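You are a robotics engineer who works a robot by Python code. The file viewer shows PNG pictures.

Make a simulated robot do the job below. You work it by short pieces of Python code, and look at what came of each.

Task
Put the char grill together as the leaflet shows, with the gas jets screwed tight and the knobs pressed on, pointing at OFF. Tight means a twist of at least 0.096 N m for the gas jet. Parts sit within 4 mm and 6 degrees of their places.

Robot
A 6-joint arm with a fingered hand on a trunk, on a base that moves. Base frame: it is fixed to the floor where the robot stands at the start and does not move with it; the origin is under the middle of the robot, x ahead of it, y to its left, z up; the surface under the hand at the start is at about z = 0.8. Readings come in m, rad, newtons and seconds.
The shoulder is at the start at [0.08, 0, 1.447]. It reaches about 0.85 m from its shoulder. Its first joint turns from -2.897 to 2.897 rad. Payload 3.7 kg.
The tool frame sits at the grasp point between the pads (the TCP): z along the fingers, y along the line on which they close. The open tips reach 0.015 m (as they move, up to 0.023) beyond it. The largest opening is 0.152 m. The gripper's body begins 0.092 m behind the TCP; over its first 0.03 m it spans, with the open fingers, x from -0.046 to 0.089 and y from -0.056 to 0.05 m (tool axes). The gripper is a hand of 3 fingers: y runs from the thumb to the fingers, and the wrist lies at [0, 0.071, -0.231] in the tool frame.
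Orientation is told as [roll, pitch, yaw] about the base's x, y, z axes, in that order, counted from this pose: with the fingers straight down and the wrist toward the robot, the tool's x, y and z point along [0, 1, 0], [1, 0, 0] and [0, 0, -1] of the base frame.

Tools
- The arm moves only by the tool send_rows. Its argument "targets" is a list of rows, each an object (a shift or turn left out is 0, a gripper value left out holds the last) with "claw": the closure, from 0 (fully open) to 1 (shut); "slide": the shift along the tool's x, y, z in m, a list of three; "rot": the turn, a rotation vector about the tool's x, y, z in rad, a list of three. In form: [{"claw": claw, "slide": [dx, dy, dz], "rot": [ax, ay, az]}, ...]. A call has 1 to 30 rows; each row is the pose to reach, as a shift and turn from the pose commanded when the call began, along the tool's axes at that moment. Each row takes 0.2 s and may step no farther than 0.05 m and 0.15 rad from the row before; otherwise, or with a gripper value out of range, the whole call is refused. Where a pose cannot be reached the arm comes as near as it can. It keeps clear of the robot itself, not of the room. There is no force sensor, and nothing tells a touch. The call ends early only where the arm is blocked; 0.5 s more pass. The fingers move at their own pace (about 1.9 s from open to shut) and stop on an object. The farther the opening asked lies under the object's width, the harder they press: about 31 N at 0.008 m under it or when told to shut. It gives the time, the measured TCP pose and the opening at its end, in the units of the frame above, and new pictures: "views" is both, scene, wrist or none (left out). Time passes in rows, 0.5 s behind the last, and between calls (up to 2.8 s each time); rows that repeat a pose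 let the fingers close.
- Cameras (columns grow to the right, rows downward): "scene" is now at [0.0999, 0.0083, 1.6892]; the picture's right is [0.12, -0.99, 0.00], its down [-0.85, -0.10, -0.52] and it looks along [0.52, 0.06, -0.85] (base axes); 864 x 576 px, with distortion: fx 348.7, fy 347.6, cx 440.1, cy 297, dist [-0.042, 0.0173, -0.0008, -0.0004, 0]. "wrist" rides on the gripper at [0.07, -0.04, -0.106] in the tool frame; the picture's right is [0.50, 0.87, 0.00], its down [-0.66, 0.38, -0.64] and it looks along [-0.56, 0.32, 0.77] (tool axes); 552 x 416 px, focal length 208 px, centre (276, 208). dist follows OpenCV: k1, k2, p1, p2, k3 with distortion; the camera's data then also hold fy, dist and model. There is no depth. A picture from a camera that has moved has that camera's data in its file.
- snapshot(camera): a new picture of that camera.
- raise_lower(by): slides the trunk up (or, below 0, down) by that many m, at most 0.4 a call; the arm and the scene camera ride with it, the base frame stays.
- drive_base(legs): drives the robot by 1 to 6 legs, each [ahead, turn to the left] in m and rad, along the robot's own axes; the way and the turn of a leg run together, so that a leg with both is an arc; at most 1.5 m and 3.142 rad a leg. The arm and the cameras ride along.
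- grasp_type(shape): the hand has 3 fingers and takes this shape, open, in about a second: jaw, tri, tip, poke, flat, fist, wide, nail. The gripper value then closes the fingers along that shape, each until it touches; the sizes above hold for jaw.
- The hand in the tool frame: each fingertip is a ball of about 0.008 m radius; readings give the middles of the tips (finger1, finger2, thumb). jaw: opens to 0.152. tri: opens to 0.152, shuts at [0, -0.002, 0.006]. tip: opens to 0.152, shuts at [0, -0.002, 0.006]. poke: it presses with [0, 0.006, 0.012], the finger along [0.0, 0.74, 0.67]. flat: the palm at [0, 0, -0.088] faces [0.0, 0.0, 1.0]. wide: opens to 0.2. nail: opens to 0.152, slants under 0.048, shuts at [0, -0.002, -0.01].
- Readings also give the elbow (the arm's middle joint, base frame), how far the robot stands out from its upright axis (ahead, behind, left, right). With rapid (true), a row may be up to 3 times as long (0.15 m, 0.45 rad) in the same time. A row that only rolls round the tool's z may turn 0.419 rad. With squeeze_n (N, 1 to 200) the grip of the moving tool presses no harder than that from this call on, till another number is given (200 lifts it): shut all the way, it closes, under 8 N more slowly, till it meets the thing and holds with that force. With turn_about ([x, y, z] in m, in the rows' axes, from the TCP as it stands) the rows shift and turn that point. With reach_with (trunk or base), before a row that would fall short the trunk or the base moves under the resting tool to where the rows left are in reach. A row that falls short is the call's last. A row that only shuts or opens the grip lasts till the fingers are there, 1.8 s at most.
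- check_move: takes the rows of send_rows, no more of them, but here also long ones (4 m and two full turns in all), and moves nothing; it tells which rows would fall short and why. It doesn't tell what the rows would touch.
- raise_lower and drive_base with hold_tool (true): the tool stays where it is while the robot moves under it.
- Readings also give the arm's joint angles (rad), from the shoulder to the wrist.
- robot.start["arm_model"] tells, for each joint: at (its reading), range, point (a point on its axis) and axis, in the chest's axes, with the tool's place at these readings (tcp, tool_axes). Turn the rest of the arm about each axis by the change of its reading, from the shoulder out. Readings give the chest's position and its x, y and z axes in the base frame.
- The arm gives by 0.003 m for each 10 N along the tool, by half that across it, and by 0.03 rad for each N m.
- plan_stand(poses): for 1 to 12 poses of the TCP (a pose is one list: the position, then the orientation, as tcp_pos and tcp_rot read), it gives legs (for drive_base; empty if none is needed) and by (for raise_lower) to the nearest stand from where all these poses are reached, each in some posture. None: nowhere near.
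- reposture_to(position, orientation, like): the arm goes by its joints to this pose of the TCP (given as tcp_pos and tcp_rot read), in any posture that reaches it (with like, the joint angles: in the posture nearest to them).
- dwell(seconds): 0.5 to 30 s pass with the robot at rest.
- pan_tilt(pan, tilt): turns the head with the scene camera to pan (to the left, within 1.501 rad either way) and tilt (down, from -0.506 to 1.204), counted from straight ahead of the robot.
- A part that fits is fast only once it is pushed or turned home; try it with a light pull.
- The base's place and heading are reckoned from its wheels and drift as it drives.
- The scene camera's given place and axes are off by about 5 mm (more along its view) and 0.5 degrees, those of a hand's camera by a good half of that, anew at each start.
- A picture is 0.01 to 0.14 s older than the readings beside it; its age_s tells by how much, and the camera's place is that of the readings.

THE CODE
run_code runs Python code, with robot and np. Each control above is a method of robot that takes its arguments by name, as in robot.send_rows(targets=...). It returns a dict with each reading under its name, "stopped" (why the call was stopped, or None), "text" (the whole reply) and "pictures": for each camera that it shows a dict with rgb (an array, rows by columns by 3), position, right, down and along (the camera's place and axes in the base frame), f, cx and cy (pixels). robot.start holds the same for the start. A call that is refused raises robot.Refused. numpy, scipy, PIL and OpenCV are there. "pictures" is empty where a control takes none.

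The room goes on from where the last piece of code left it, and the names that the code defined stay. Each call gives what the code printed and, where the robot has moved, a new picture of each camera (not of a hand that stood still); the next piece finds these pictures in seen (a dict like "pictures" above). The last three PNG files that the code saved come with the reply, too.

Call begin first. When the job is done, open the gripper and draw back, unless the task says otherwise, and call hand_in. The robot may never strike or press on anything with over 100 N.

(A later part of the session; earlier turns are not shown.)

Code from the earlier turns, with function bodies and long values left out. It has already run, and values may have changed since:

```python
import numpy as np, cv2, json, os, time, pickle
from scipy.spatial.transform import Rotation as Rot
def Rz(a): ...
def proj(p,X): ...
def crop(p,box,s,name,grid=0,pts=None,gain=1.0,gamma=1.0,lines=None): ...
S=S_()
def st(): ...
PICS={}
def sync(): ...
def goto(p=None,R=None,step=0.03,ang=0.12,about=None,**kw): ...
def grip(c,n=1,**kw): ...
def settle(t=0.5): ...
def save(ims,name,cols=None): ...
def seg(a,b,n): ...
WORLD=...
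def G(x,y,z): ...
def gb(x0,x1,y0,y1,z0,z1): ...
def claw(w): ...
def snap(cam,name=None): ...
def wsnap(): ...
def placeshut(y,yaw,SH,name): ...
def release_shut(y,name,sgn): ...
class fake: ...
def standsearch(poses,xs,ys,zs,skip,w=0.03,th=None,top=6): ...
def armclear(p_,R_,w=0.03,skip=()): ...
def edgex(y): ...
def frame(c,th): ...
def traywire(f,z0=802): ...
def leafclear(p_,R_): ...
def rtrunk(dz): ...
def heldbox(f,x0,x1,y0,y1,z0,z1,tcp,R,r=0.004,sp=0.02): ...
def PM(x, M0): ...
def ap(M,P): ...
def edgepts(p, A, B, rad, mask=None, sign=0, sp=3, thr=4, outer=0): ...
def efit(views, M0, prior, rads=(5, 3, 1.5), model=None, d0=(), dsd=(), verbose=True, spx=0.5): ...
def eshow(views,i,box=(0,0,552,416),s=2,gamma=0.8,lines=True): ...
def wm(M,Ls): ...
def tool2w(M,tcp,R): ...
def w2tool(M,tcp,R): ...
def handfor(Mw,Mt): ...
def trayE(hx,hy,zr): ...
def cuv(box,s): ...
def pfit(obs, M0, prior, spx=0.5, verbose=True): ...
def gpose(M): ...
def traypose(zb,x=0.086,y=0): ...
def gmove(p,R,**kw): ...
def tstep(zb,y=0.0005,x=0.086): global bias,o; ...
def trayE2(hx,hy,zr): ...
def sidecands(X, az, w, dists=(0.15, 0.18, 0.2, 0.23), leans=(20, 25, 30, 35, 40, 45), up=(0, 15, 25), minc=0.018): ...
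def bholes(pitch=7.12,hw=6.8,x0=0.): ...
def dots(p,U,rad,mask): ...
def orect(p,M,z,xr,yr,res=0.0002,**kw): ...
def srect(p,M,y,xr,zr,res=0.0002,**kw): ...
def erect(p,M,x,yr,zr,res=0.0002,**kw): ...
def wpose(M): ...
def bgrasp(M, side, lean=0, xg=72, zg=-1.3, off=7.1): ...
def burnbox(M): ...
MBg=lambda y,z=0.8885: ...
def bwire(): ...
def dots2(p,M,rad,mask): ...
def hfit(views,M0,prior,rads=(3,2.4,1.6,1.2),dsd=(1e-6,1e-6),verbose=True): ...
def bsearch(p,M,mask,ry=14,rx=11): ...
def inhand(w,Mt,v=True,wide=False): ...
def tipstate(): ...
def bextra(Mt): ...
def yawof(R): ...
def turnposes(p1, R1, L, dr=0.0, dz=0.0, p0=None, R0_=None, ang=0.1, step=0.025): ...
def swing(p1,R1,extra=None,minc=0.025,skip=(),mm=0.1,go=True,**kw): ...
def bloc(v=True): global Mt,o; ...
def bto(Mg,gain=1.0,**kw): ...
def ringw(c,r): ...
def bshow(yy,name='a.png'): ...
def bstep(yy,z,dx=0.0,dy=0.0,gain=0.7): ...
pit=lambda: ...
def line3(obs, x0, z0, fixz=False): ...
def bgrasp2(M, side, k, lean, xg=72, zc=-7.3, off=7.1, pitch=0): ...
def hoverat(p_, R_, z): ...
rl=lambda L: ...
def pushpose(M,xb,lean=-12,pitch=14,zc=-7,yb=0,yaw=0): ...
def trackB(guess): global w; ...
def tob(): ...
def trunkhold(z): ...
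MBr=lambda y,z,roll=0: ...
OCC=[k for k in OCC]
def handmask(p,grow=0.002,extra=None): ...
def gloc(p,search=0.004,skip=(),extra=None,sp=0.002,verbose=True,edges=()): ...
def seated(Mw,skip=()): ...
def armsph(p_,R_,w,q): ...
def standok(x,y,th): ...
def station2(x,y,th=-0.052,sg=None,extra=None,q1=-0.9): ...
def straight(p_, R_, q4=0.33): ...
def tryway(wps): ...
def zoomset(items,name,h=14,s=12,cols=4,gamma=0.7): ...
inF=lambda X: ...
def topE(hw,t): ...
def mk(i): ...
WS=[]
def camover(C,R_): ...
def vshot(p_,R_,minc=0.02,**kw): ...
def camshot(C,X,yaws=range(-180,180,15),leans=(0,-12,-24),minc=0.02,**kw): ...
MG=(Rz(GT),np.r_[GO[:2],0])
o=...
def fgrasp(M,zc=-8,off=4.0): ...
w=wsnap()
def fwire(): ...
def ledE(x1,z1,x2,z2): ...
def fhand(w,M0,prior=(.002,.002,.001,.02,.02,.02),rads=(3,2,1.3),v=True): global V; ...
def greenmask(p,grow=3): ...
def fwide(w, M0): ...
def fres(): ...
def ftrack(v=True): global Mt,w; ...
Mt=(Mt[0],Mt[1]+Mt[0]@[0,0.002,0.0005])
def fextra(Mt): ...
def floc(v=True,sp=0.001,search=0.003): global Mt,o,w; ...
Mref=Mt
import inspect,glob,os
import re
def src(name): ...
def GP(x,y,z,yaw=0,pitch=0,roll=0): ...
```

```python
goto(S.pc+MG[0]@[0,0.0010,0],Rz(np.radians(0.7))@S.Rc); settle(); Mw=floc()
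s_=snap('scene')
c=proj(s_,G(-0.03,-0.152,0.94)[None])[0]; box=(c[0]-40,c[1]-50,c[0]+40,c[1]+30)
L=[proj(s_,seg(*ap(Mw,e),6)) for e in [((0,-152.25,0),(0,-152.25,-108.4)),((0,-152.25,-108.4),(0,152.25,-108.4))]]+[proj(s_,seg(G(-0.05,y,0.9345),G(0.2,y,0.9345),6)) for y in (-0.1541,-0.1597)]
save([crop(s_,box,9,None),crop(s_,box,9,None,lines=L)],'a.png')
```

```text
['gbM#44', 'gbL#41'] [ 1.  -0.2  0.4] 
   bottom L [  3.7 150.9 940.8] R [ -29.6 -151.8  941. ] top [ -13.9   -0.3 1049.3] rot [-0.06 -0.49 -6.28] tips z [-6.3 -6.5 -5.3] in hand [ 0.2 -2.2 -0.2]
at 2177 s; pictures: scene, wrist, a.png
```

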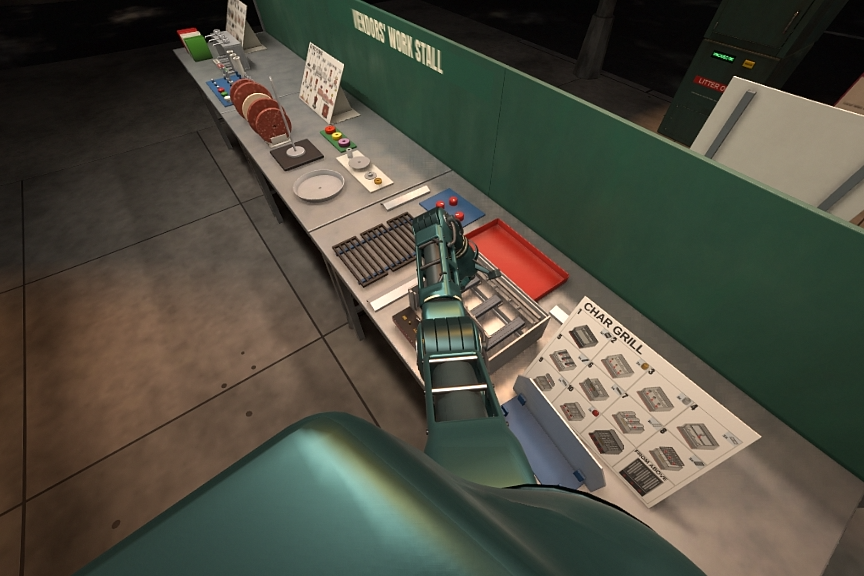

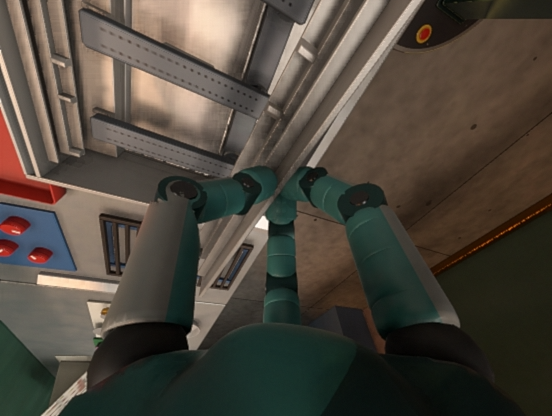

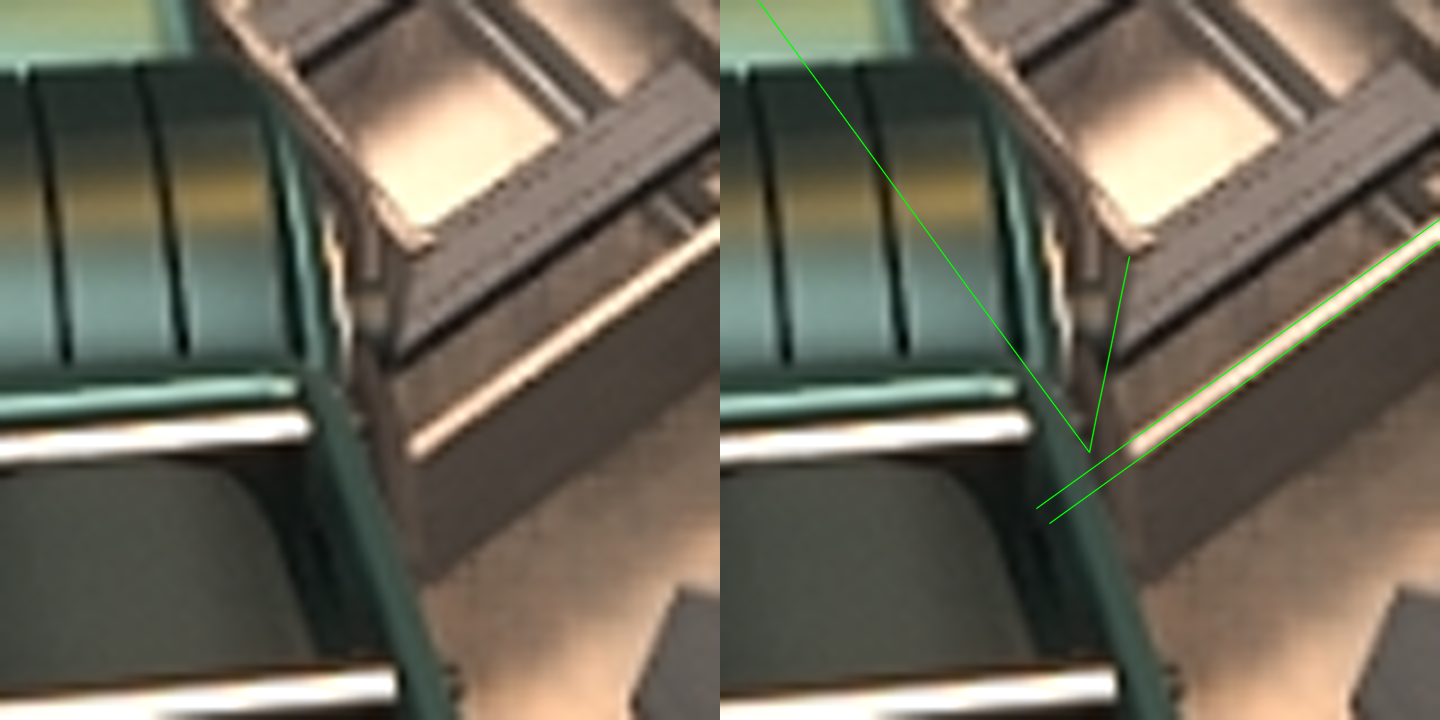

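```python
box=(c[0]-30,c[1]-35,c[0]+30,c[1]+35)
L=[proj(s_,seg(*ap(Mw,e),6)) for e in [((0,-152.25,0),(0,-152.25,-108.4)),((0,-152.25,-108.4),(0,152.25,-108.4))]]+[proj(s_,seg(G(x,-0.1597,0.9345),G(x,-0.1597,0.81),6)) for x in (-0.05,0,0.05)]
save([crop(s_,box,12,None,gamma=0.5),crop(s_,box,12,None,gamma=0.5,lines=L)],'a.png')
print([k for k in PICS.keys()][-60:]); print(type(WS), len(WS))
print(s_['position'], S.T)
```

```text
['L13', 's4', 'L12', 'L11', 'L10', 'L20', 'L21', 'L22', 'L23', 'wb1', 's5', 's6', 'g0', 'g1', 'g2', 'g3', 'g4', 'g5', 'g6', 'g7', 'g8', 'g9', 'g10', 'g11', 'g12', 'g13', 'g14', 'g15', 'g16', 'g17', 'r0', 'r1', 'r2', 'r3', 'r4', 'r5', 'm0', 'm1', 'm2', 'm3', 'm4', 'm5', 't0', 't1', 't2', 't3', 't4', 'bA0', 'bA1', 'bA2', 'bA3', 'sB', 'sF', 'f0', 'f1', 'f2', 'f3', 'f4', 'f5', 'f6']
<class 'list'> 6
[ 0.1262 -0.5848  1.7326] [-0.0215 -0.0092 -0.0358]
at 2177 s; pictures: a.png
```

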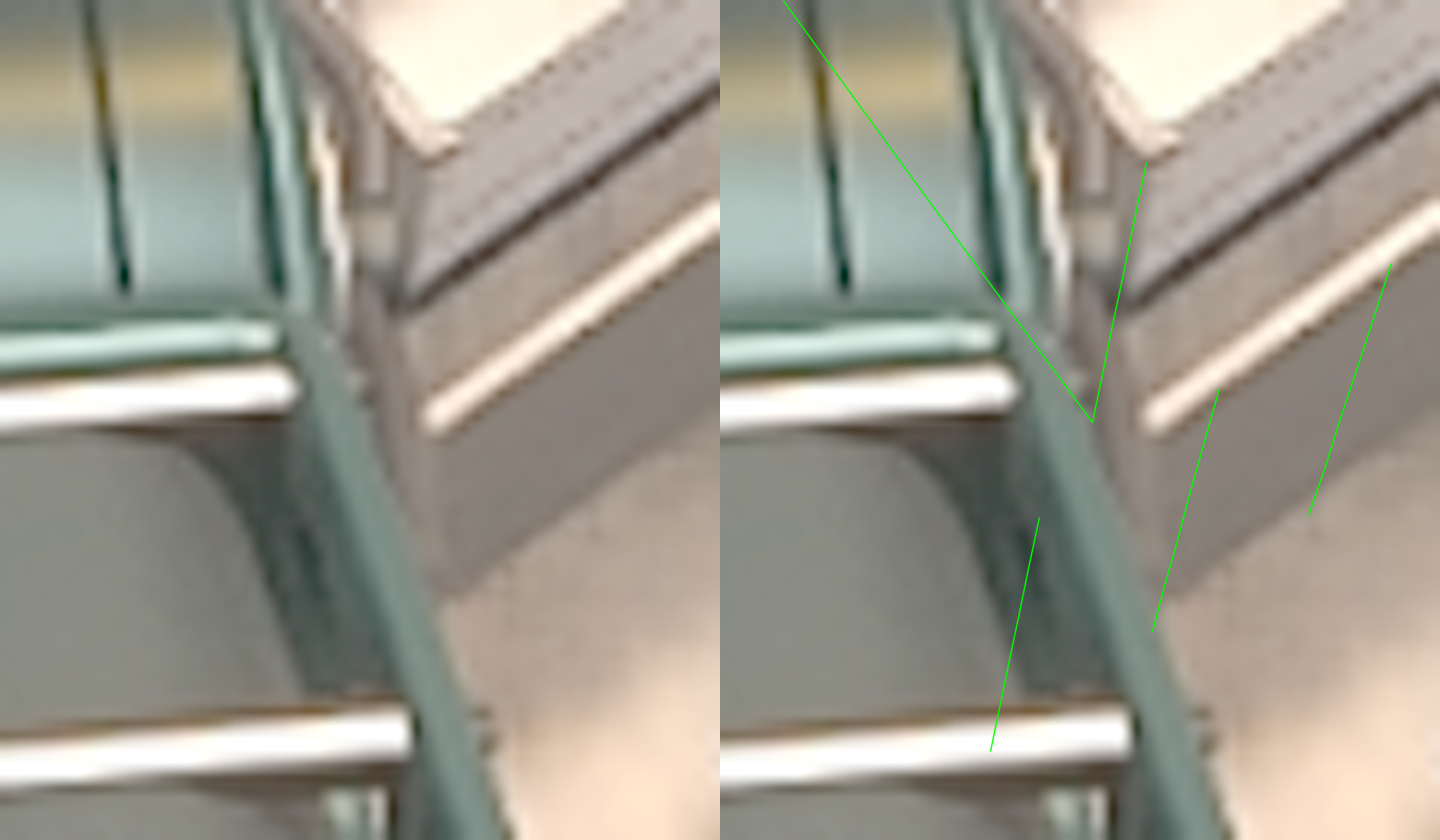

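```python
for dz in (-0.008,-0.006,-0.006):
    goto(S.pc+[0,0,dz],step=0.004); Mw=floc()
    rv=np.degrees(Rot.from_matrix(Mref[0].T@Mt[0]).as_rotvec())
    if abs(rv[0]-0.2)>0.8: print('ROLL');break
```

```text
['gbM#44', 'gbL#40'] [ 0.4 -0.4  0. ] 
   bottom L [  2.1 152.3 933.2] R [ -30.9 -150.4  932.8] top [ -14.9    0.9 1041.4] rot [ 0.07 -0.28 -6.23] tips z [-6.2 -6.4 -5.2] in hand [ 0.3 -2.  -0.1]
['gbM#44', 'gbL#38'] [ 0.2 -0.6  0.4] 
   bottom L [  2.4 151.1 927.1] R [ -30.6 -151.6  926.2] top [ -14.6   -0.6 1035.1] rot [ 0.16 -0.25 -6.23] tips z [-6.4 -6.6 -5.4] in hand [ 0.4 -1.9 -0.2]
['gbM#44', 'gbL#36'] [ 0.7 -0.2  0.8] 
   bottom L [  2.4 151.2 920.9] R [ -29.1 -151.7  920.8] top [ -14.5   -0.2 1029.3] rot [-0.02 -0.62 -5.94] tips z [-6.  -6.3 -5.1] in hand [ 0.2 -2.3  0.2]
at 2180 s; pictures: scene, wrist
```

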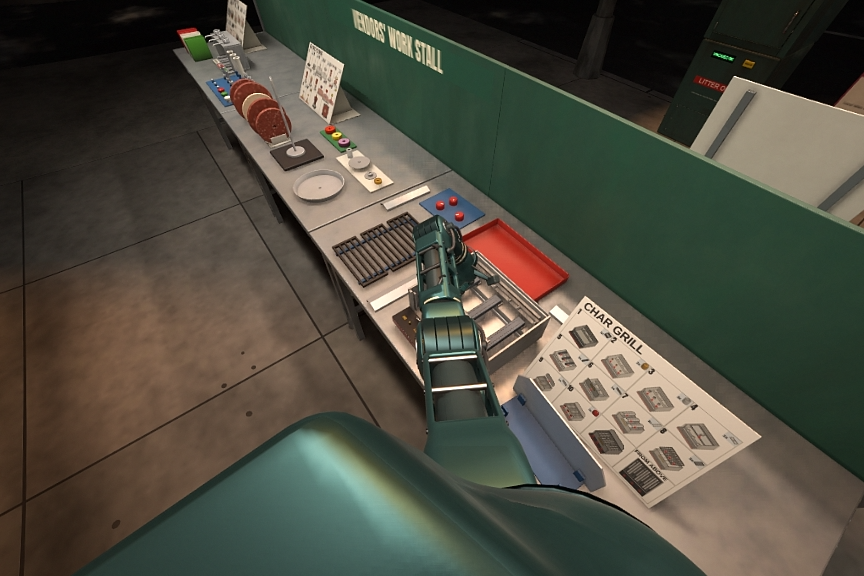

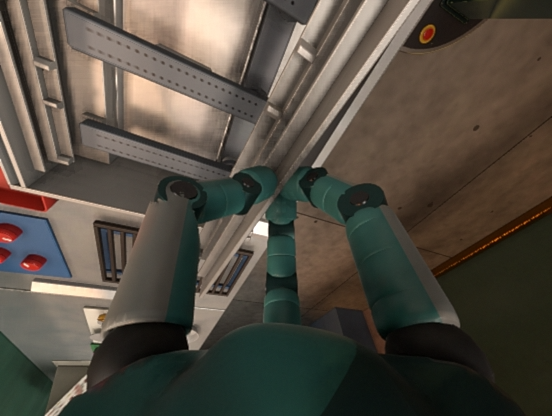

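```python
bto(GP(-25,-0.2,1029.3,-2),step=0.004,ang=0.03); Mw=floc()
bto(GP(-38,-0.2,1029.3,0),gain=0.9,step=0.004,ang=0.02); settle(); Mw=floc()
save([crop(o,(0,0,552,416),2,None,gamma=0.8,lines=efit.lines[0])],'a.png')
```

```text
['gbM#43', 'gbL#42'] [-0.  -0.2 -0.2] 
   bottom L [-15.2 153.  923.7] R [ -29.7 -151.1  918.2] top [ -24.4   -0.9 1029.3] rot [ 1.02 -1.   -2.74] tips z [-5.9 -6.3 -5.3] in hand [ 0.9 -3.3 -0.5]
['gbM#37', 'gbL#44'] [ 1.  -0.7  0.1] 
   bottom L [-38.7 151.8 921.6] R [ -36.6 -152.6  921.8] top [ -38.1   -0.4 1030.1] rot [-0.02 -0.22  0.4 ] tips z [-5.5 -5.8 -4.9] in hand [ 0.8 -3.4  0. ]
at 2183 s; pictures: scene, wrist, a.png
```

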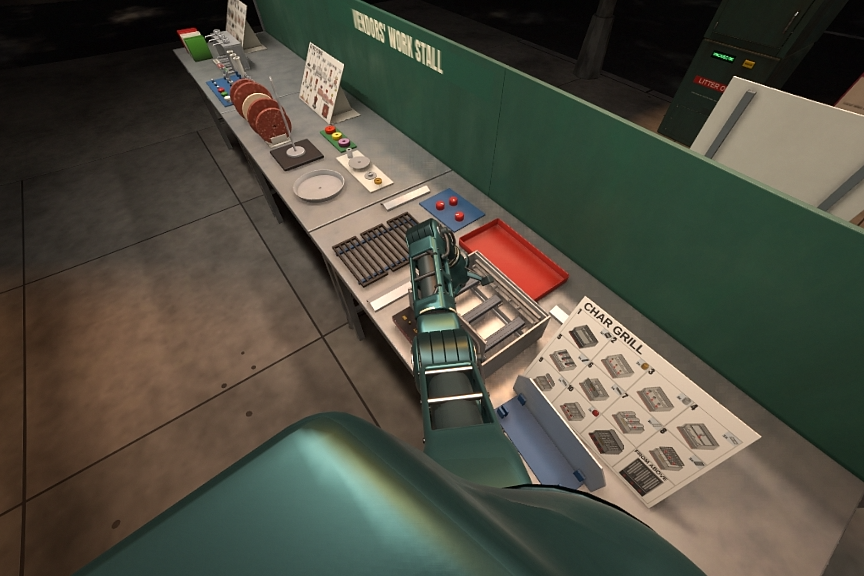

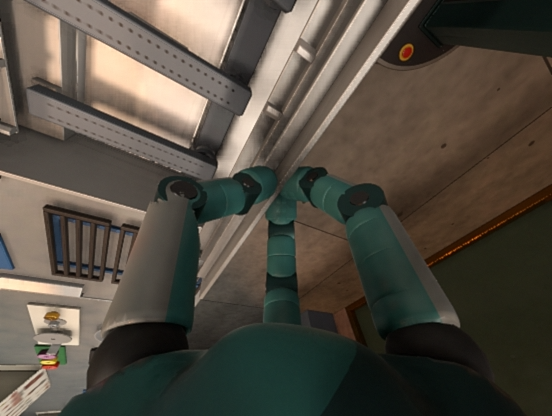

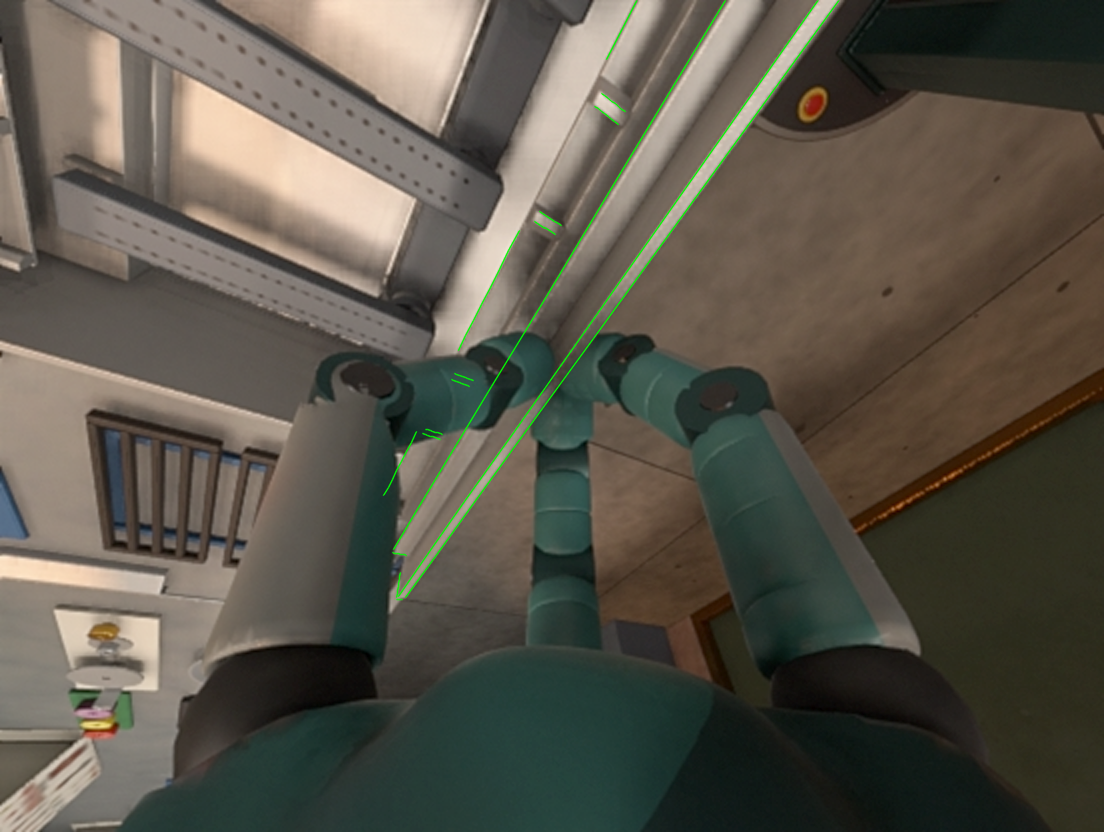

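```python
goto(S.pc+MG[0]@[-0.0068,0,0],Rz(np.radians(-0.3))@S.Rc,step=0.003); Mw=floc()
goto(S.pc+[0,0,-0.005],step=0.003); Mw=floc()
```

```text
['gbM#37', 'gbL#44'] [ 0.7 -1.5  0.1] 
   bottom L [-41.1 153.  925. ] R [ -45.5 -151.5  920.7] top [ -44.6   -0.7 1031.2] rot [ 0.79 -0.72 -0.83] tips z [-5.8 -6.3 -5.4] in hand [ 1.9 -3.7 -0.7]
['gbM#37', 'gbL#44'] [ 0.7 -0.6 -0.1] 
   bottom L [-41.3 153.  919.4] R [ -45.5 -151.4  914.4] top [ -44.3   -0.9 1025.3] rot [ 0.93 -0.47 -0.79] tips z [-6.  -6.5 -5.6] in hand [ 2.  -3.5 -0.7]
at 2184 s; pictures: scene, wrist
```

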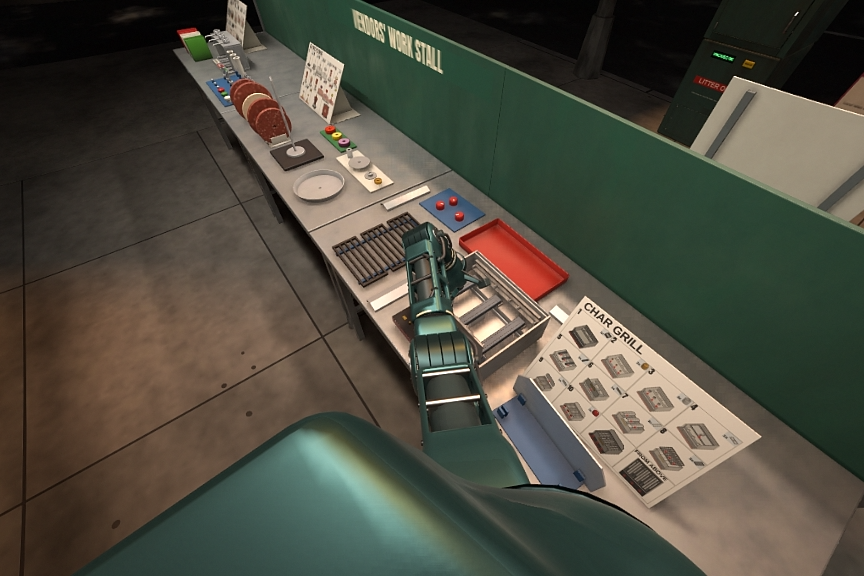

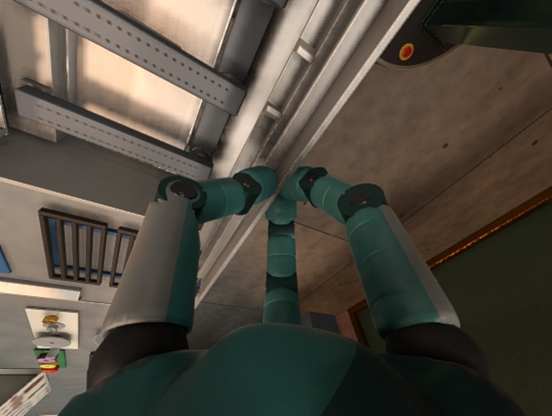

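```python
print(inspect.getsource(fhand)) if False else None
t=[open(f).read() for f in glob.glob('lib*.py')]
box=(170,180,290,320)
Mw0=tool2w(Mref,o['tcp'],o['R'])
save([crop(o,box,7,None,gamma=0.8),crop(o,box,7,None,gamma=0.8,lines=efit.lines[0])],'a.png')
save([crop(o,(200,0,440,200),5,None,gamma=0.8,lines=efit.lines[0])],'b.png')
print(tipstate())
```

```text
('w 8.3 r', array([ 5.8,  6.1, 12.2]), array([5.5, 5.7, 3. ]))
at 2184 s; pictures: a.png, b.png
```

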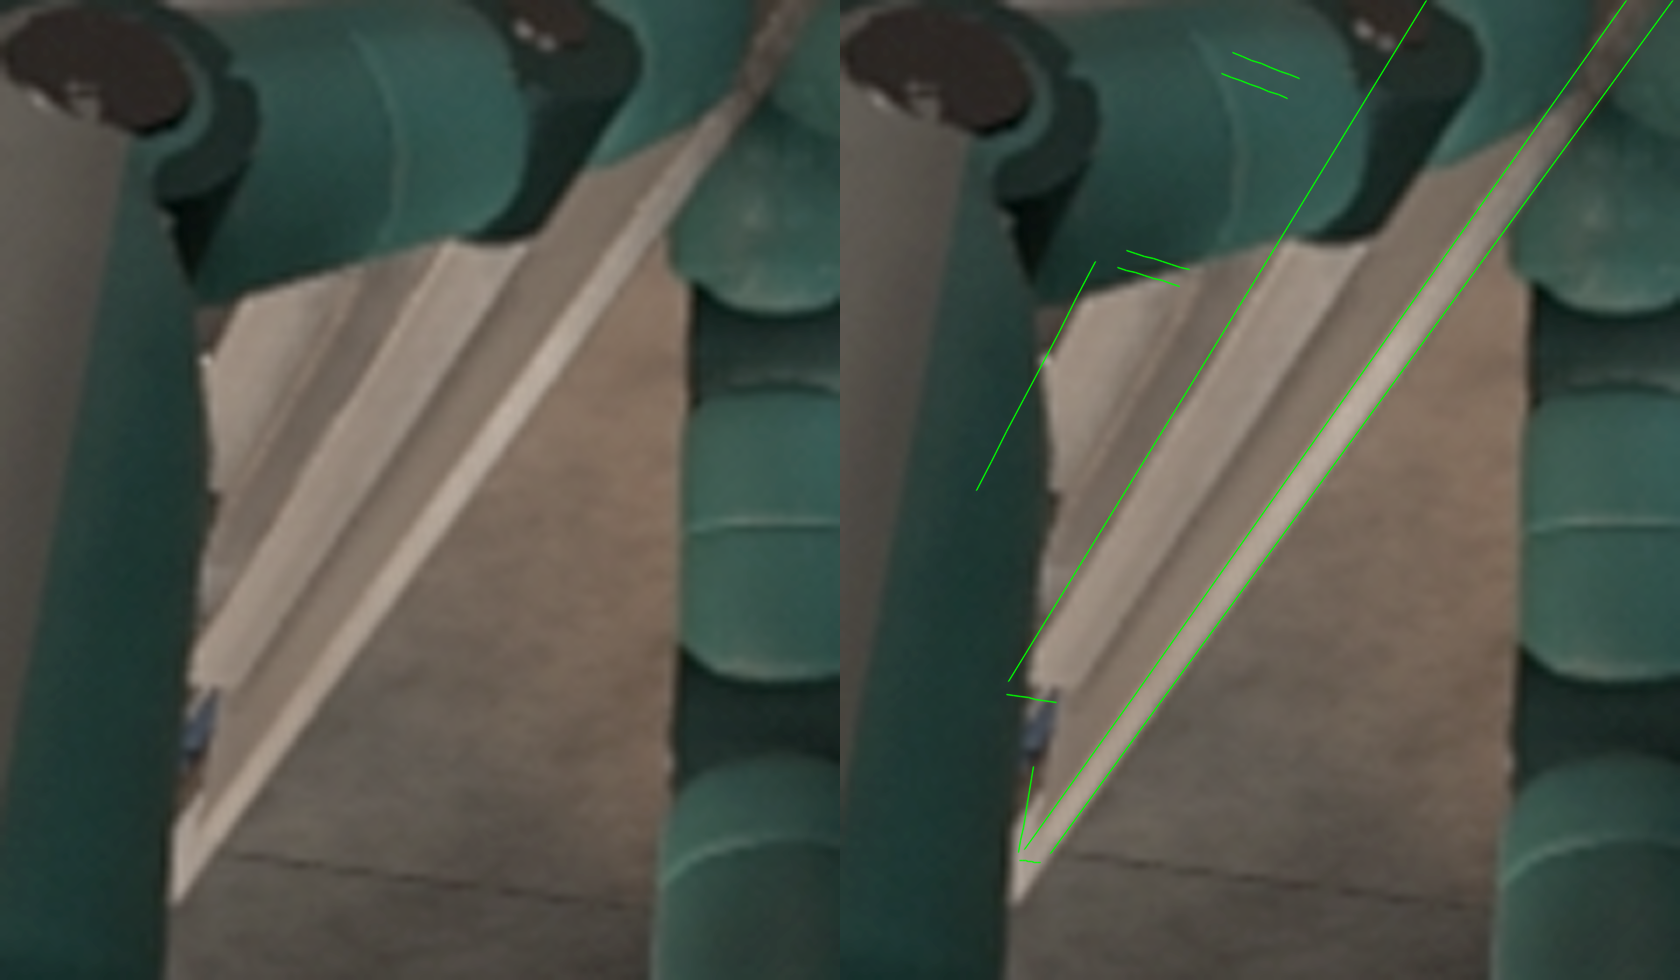

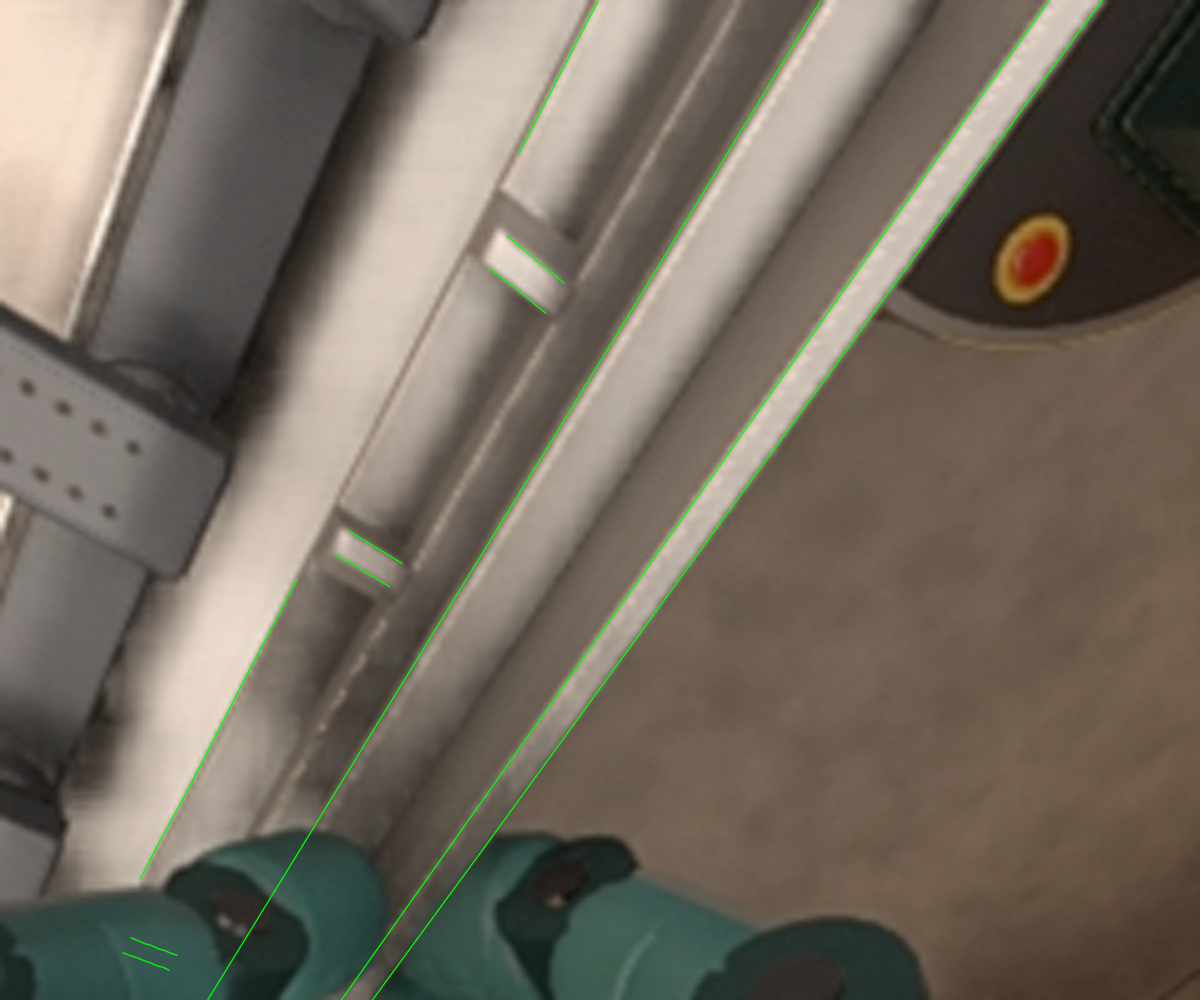

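```python
goto(S.pc+MG[0]@[-0.0010,0.0003,0],Rz(np.radians(0.6))@S.Rc,step=0.003); Mw=floc()
for i in range(3):
    goto(S.pc+[0,0,-0.004],step=0.004); Mw=floc(); print(tipstate())
    tz=((S.tips-Mt[1])@Mt[0])[:,2]*1000
    if tz.mean()<-7.5: print('slip'); break
save([crop(o,(170,180,290,320),7,None,gamma=0.8,lines=efit.lines[0])],'a.png')
```

```text
['gbM#35', 'gbL#44'] [ 1.2 -1.1  0. ] 
   bottom L [-41.2 153.1 919.6] R [ -45.4 -151.3  915.6] top [ -44.4   -0.5 1026. ] rot [ 0.75 -0.58 -0.8 ] tips z [-6.  -6.5 -5.5] in hand [ 1.9 -3.6 -1.1]
['gbM#35', 'gbL#44'] [ 1.2 -0.4  0.3] 
   bottom L [-41.2 153.3 914.8] R [ -45.3 -151.1  911.6] top [ -44.    -0.  1021.6] rot [ 0.6  -0.42 -0.77] tips z [-6.1 -6.6 -5.6] in hand [ 1.9 -3.5 -1.1]
('w 8.3 r', array([ 5.8,  6.1, 12.2]), array([5.5, 5.7, 3. ]))
['gbM#35', 'gbL#42'] [ 1.7 -0.5  0.5] 
   bottom L [-41.  153.6 911.3] R [ -45.4 -150.9  907.6] top [ -44.2    0.1 1017.8] rot [ 0.69 -0.5  -0.83] tips z [-6.2 -6.7 -5.8] in hand [ 2.  -3.6 -1.2]
('w 8.3 r', array([ 5.8,  6.1, 12.2]), array([5.5, 5.7, 3. ]))
['gbM#35', 'gbL#42'] [ 1.2 -0.3  0.5] 
   bottom L [-40.4 154.5 909.8] R [ -44.5 -149.9  900.3] top [ -43.9   -1.1 1013.4] rot [ 1.79 -0.76 -0.79] tips z [-6.6 -7.3 -6.3] in hand [ 3.1 -3.8 -1.1]
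('w 8.3 r', array([ 5.8,  6.1, 12.2]), array([5.5, 5.7, 3. ]))
at 2186 s; pictures: scene, wrist, a.png
```

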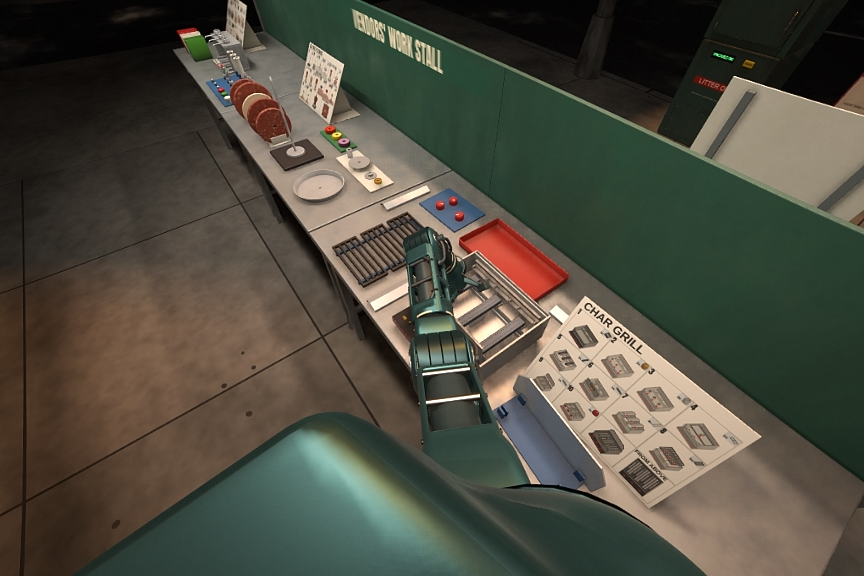

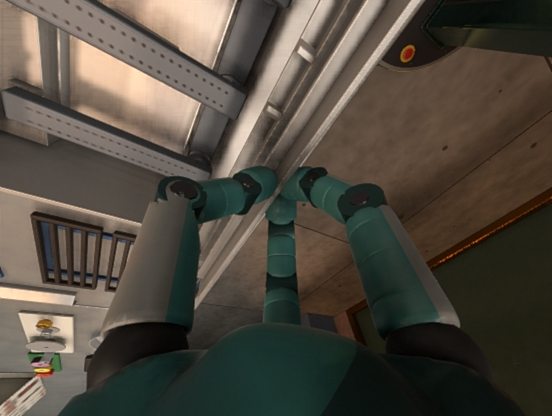

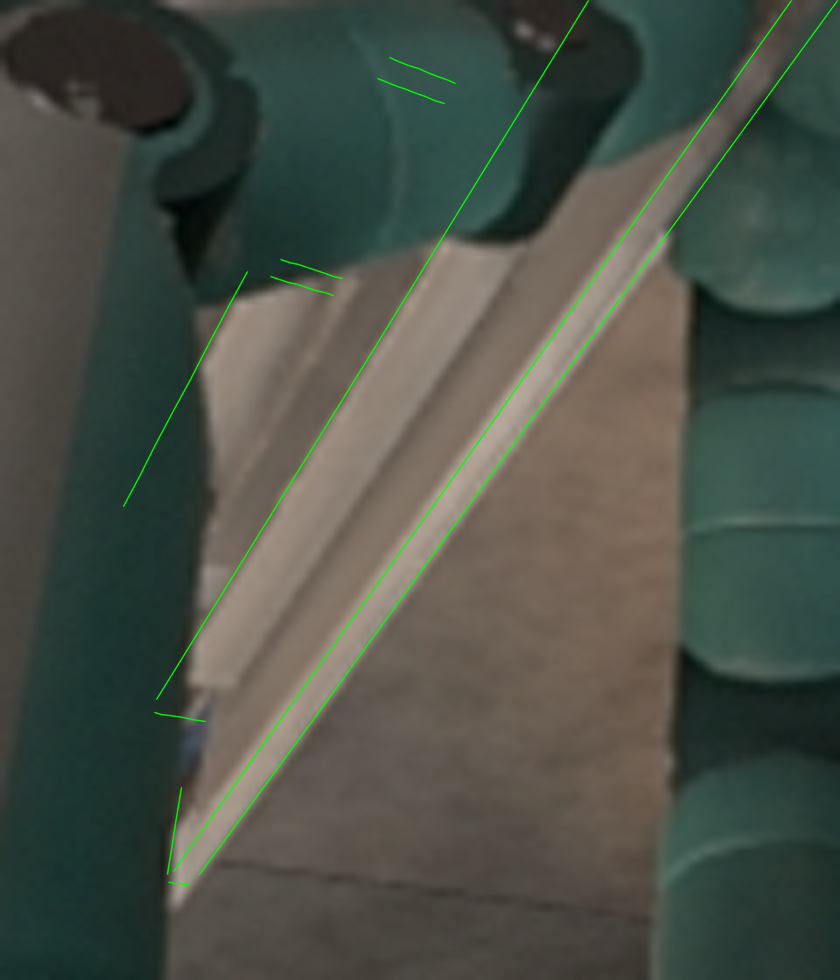

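```python
wref=o
def patchshift(a,b,c,r=9,s=6):
    ga=cv2.cvtColor(a['rgb'],cv2.COLOR_RGB2GRAY).astype(np.float32); gb_=cv2.cvtColor(b['rgb'],cv2.COLOR_RGB2GRAY).astype(np.float32)
    u,v=int(c[0]),int(c[1]); T=ga[v-r:v+r+1,u-r:u+r+1]; I=gb_[v-r-s:v+r+s+1,u-r-s:u+r+s+1]
    R_=cv2.matchTemplate(cv2.resize(I,None,fx=4,fy=4,interpolation=cv2.INTER_CUBIC),cv2.resize(T,None,fx=4,fy=4,interpolation=cv2.INTER_CUBIC),cv2.TM_CCOEFF_NORMED)
    _,m,_,l=cv2.minMaxLoc(R_); return round(l[0]/4-s,2),round(l[1]/4-s,2),round(m,2)
def fchk():
    global w
    w=snap('wrist'); r=[patchshift(wref,w,(305,52),8),patchshift(wref,w,(273,111),6),patchshift(wref,w,(204,276),4,4)]
    print('z %.1f'%(S.p[2]*1000),'dz %.1f'%((S.p[2]-S.pc[2])*1000),r,tipstate()[0]); return r
fchk()
for i in range(2):
    goto(S.pc+[0,0,-0.005],step=0.005); r=fchk()
    if abs(r[0][0])>1.5 or abs(r[0][1])>1.5: break
```

```text
z 1011.1 dz 0.4 [(0.0, 0.0, 1.0), (0.0, 0.0, 1.0), (0.0, 0.0, 1.0)] w 8.3 r
z 1006.5 dz 0.8 [(0.0, 0.25, 1.0), (0.0, 0.25, 0.99), (-0.5, 0.75, 0.98)] w 8.3 r
z 1000.0 dz -0.7 [(0.0, 0.5, 1.0), (0.0, 0.25, 0.98), (-0.25, 0.5, 0.96)] w 8.3 r
at 2187 s; pictures: scene, wrist
```

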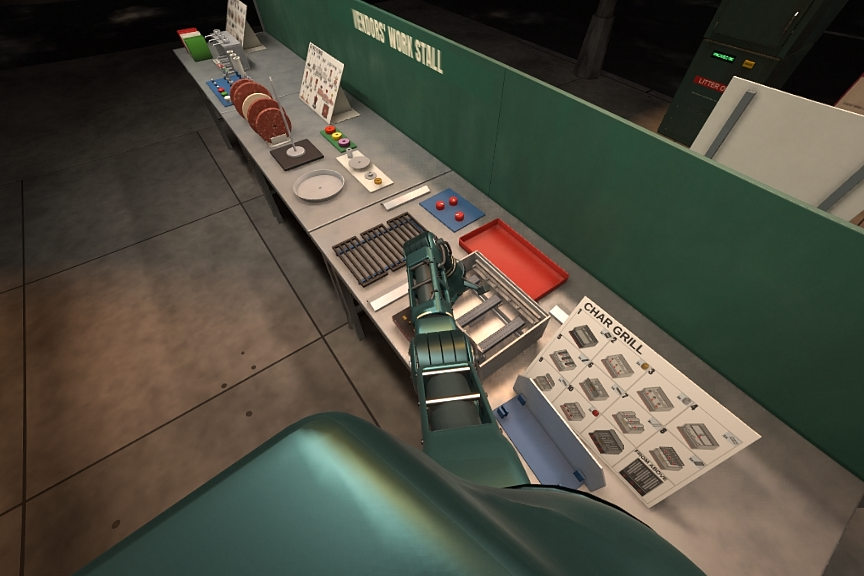

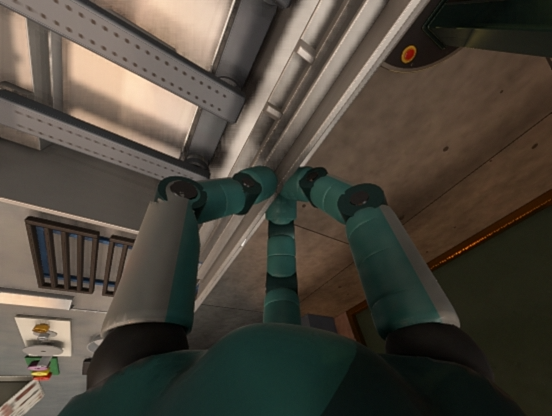

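```python
goto(S.pc+MG[0]@[0.0007,0,0]); fchk()
for dz in (-0.012,-0.016,-0.016,-0.014):
    rtrunk(dz); r=fchk()
    if abs(r[0][0])>2 or abs(r[0][1])>2.5: print('stop'); break
```

```text
z 1000.3 dz -0.4 [(0.25, -0.25, 1.0), (0.25, 0.0, 0.99), (0.25, -0.75, 0.98)] w 8.3 r
z 989.3 dz 0.6 [(0.25, -0.25, 1.0), (0.0, -0.25, 0.99), (0.25, -0.75, 0.98)] w 8.3 r
z 973.9 dz 1.2 [(0.5, -0.25, 1.0), (0.0, -0.25, 0.99), (0.5, -1.0, 0.99)] w 8.3 r
z 959.2 dz 2.5 [(0.25, -0.25, 1.0), (0.0, -0.25, 0.99), (0.5, -1.0, 0.95)] w 8.3 r
trunk short -0.018299999999999983
z 943.9 dz 0.0 [(0.0, 0.25, 0.99), (0.0, 0.0, 0.99), (0.25, 0.0, 0.96)] w 8.3 r
at 2193 s; pictures: scene, wrist
```

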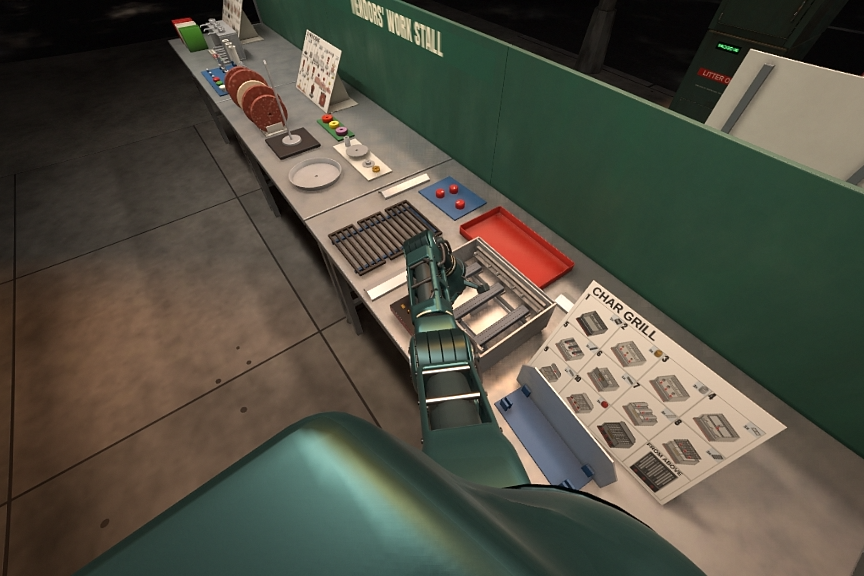

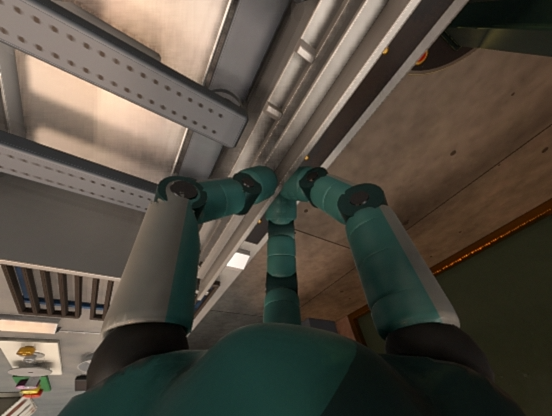

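```python
for i in range(5):
    goto(S.pc+[0,0,-0.003],step=0.003); r=fchk()
    if abs(r[0][0])>0.9 or abs(r[0][1])>0.9: print('stop'); break
Mt=(Mt[0]@Rot.from_rotvec(np.radians([-1.8,0.3,0.7])).as_matrix(),Mt[1]+[0,0,0]); Mw=floc()
save([crop(o,(0,0,552,416),2,None,gamma=0.8,lines=efit.lines[0])],'a.png')
```

```text
z 938.7 dz -2.2 [(-0.5, 0.5, 0.99), (0.0, 0.5, 0.98), (0.0, 1.0, 0.98)] w 8.3 r
z 936.4 dz -1.5 [(-0.25, 0.5, 0.99), (0.0, 0.25, 0.97), (0.0, 1.0, 0.98)] w 8.3 r
z 934.4 dz -0.5 [(-0.25, 0.5, 0.99), (0.0, 0.25, 0.98), (-0.25, 0.75, 0.97)] w 8.3 r
z 932.5 dz 0.6 [(-0.25, 0.75, 0.99), (0.0, 0.5, 0.98), (0.0, 1.25, 0.98)] w 8.1 r
z 932.2 dz 3.3 [(0.0, 0.5, 0.99), (0.0, 0.5, 0.98), (0.0, 1.5, 0.98)] w 8.2 r
['gbM#30', 'gbL#26'] [ 0.3 -0.9  0.5] 
   bottom L [-44.6 153.1 825.5] R [ -44.  -151.4  824.9] top [-44.    0.7 933.6] rot [0.11 0.16 0.1 ] tips z [-6.  -6.4 -5.3] in hand [ 1.3 -2.7 -0.3]
at 2196 s; pictures: scene, wrist, a.png
```

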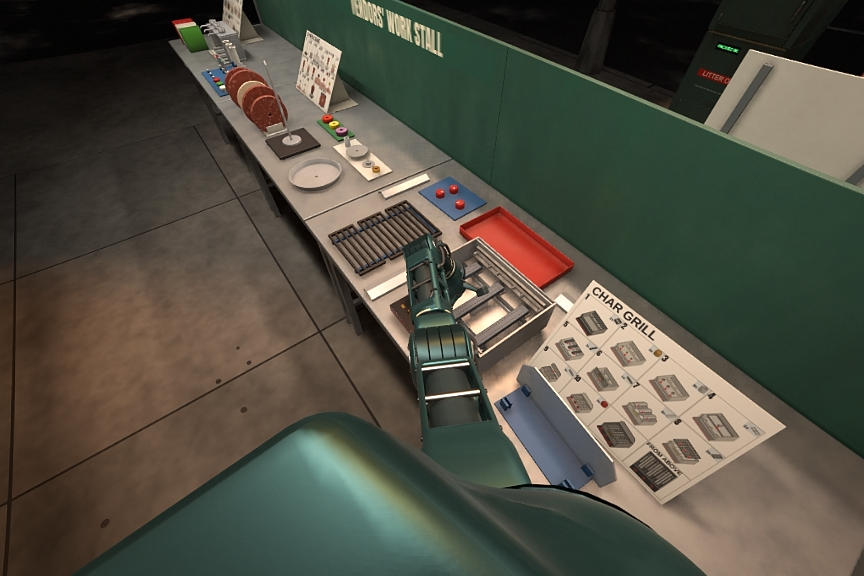

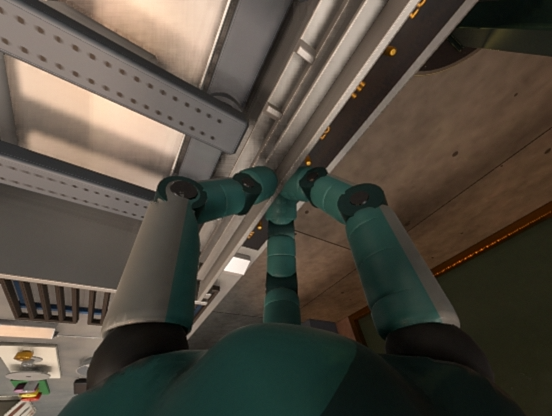

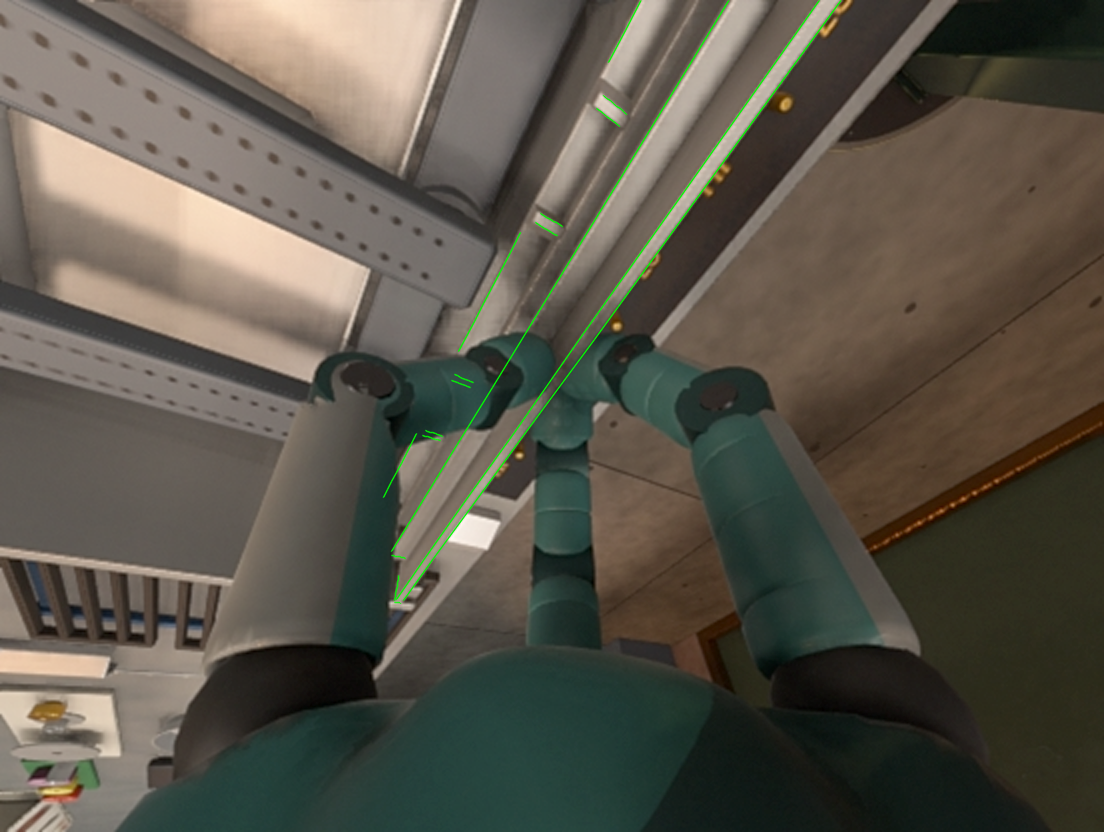

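```python
goto(S.pc+[0,0,0.003]); grip(1,2,squeeze_n=2); print(tipstate())
grip(claw(0.022),3); print(tipstate()); grip(claw(0.028),2,squeeze_n=200); print(tipstate())
MF=Mw
WORLD['gfront']=gb(-46,-20,-153,153,825,935) if False else None
del WORLD['gfront']
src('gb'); print(WORLD['gL'], OCC)
rtrunk(0.06); settle(); sync(); st()
```

```text
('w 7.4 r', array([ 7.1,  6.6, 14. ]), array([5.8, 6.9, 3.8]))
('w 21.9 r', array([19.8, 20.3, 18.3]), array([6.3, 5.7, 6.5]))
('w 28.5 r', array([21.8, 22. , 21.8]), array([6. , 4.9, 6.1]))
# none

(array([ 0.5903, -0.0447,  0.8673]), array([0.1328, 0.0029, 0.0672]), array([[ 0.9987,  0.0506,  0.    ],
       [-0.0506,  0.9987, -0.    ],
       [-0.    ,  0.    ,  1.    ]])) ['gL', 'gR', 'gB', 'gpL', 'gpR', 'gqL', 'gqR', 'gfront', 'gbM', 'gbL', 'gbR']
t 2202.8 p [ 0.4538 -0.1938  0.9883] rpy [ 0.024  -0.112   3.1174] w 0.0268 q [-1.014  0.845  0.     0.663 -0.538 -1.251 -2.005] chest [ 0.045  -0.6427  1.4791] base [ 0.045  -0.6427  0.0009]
at 2203 s; pictures: scene, wrist
```

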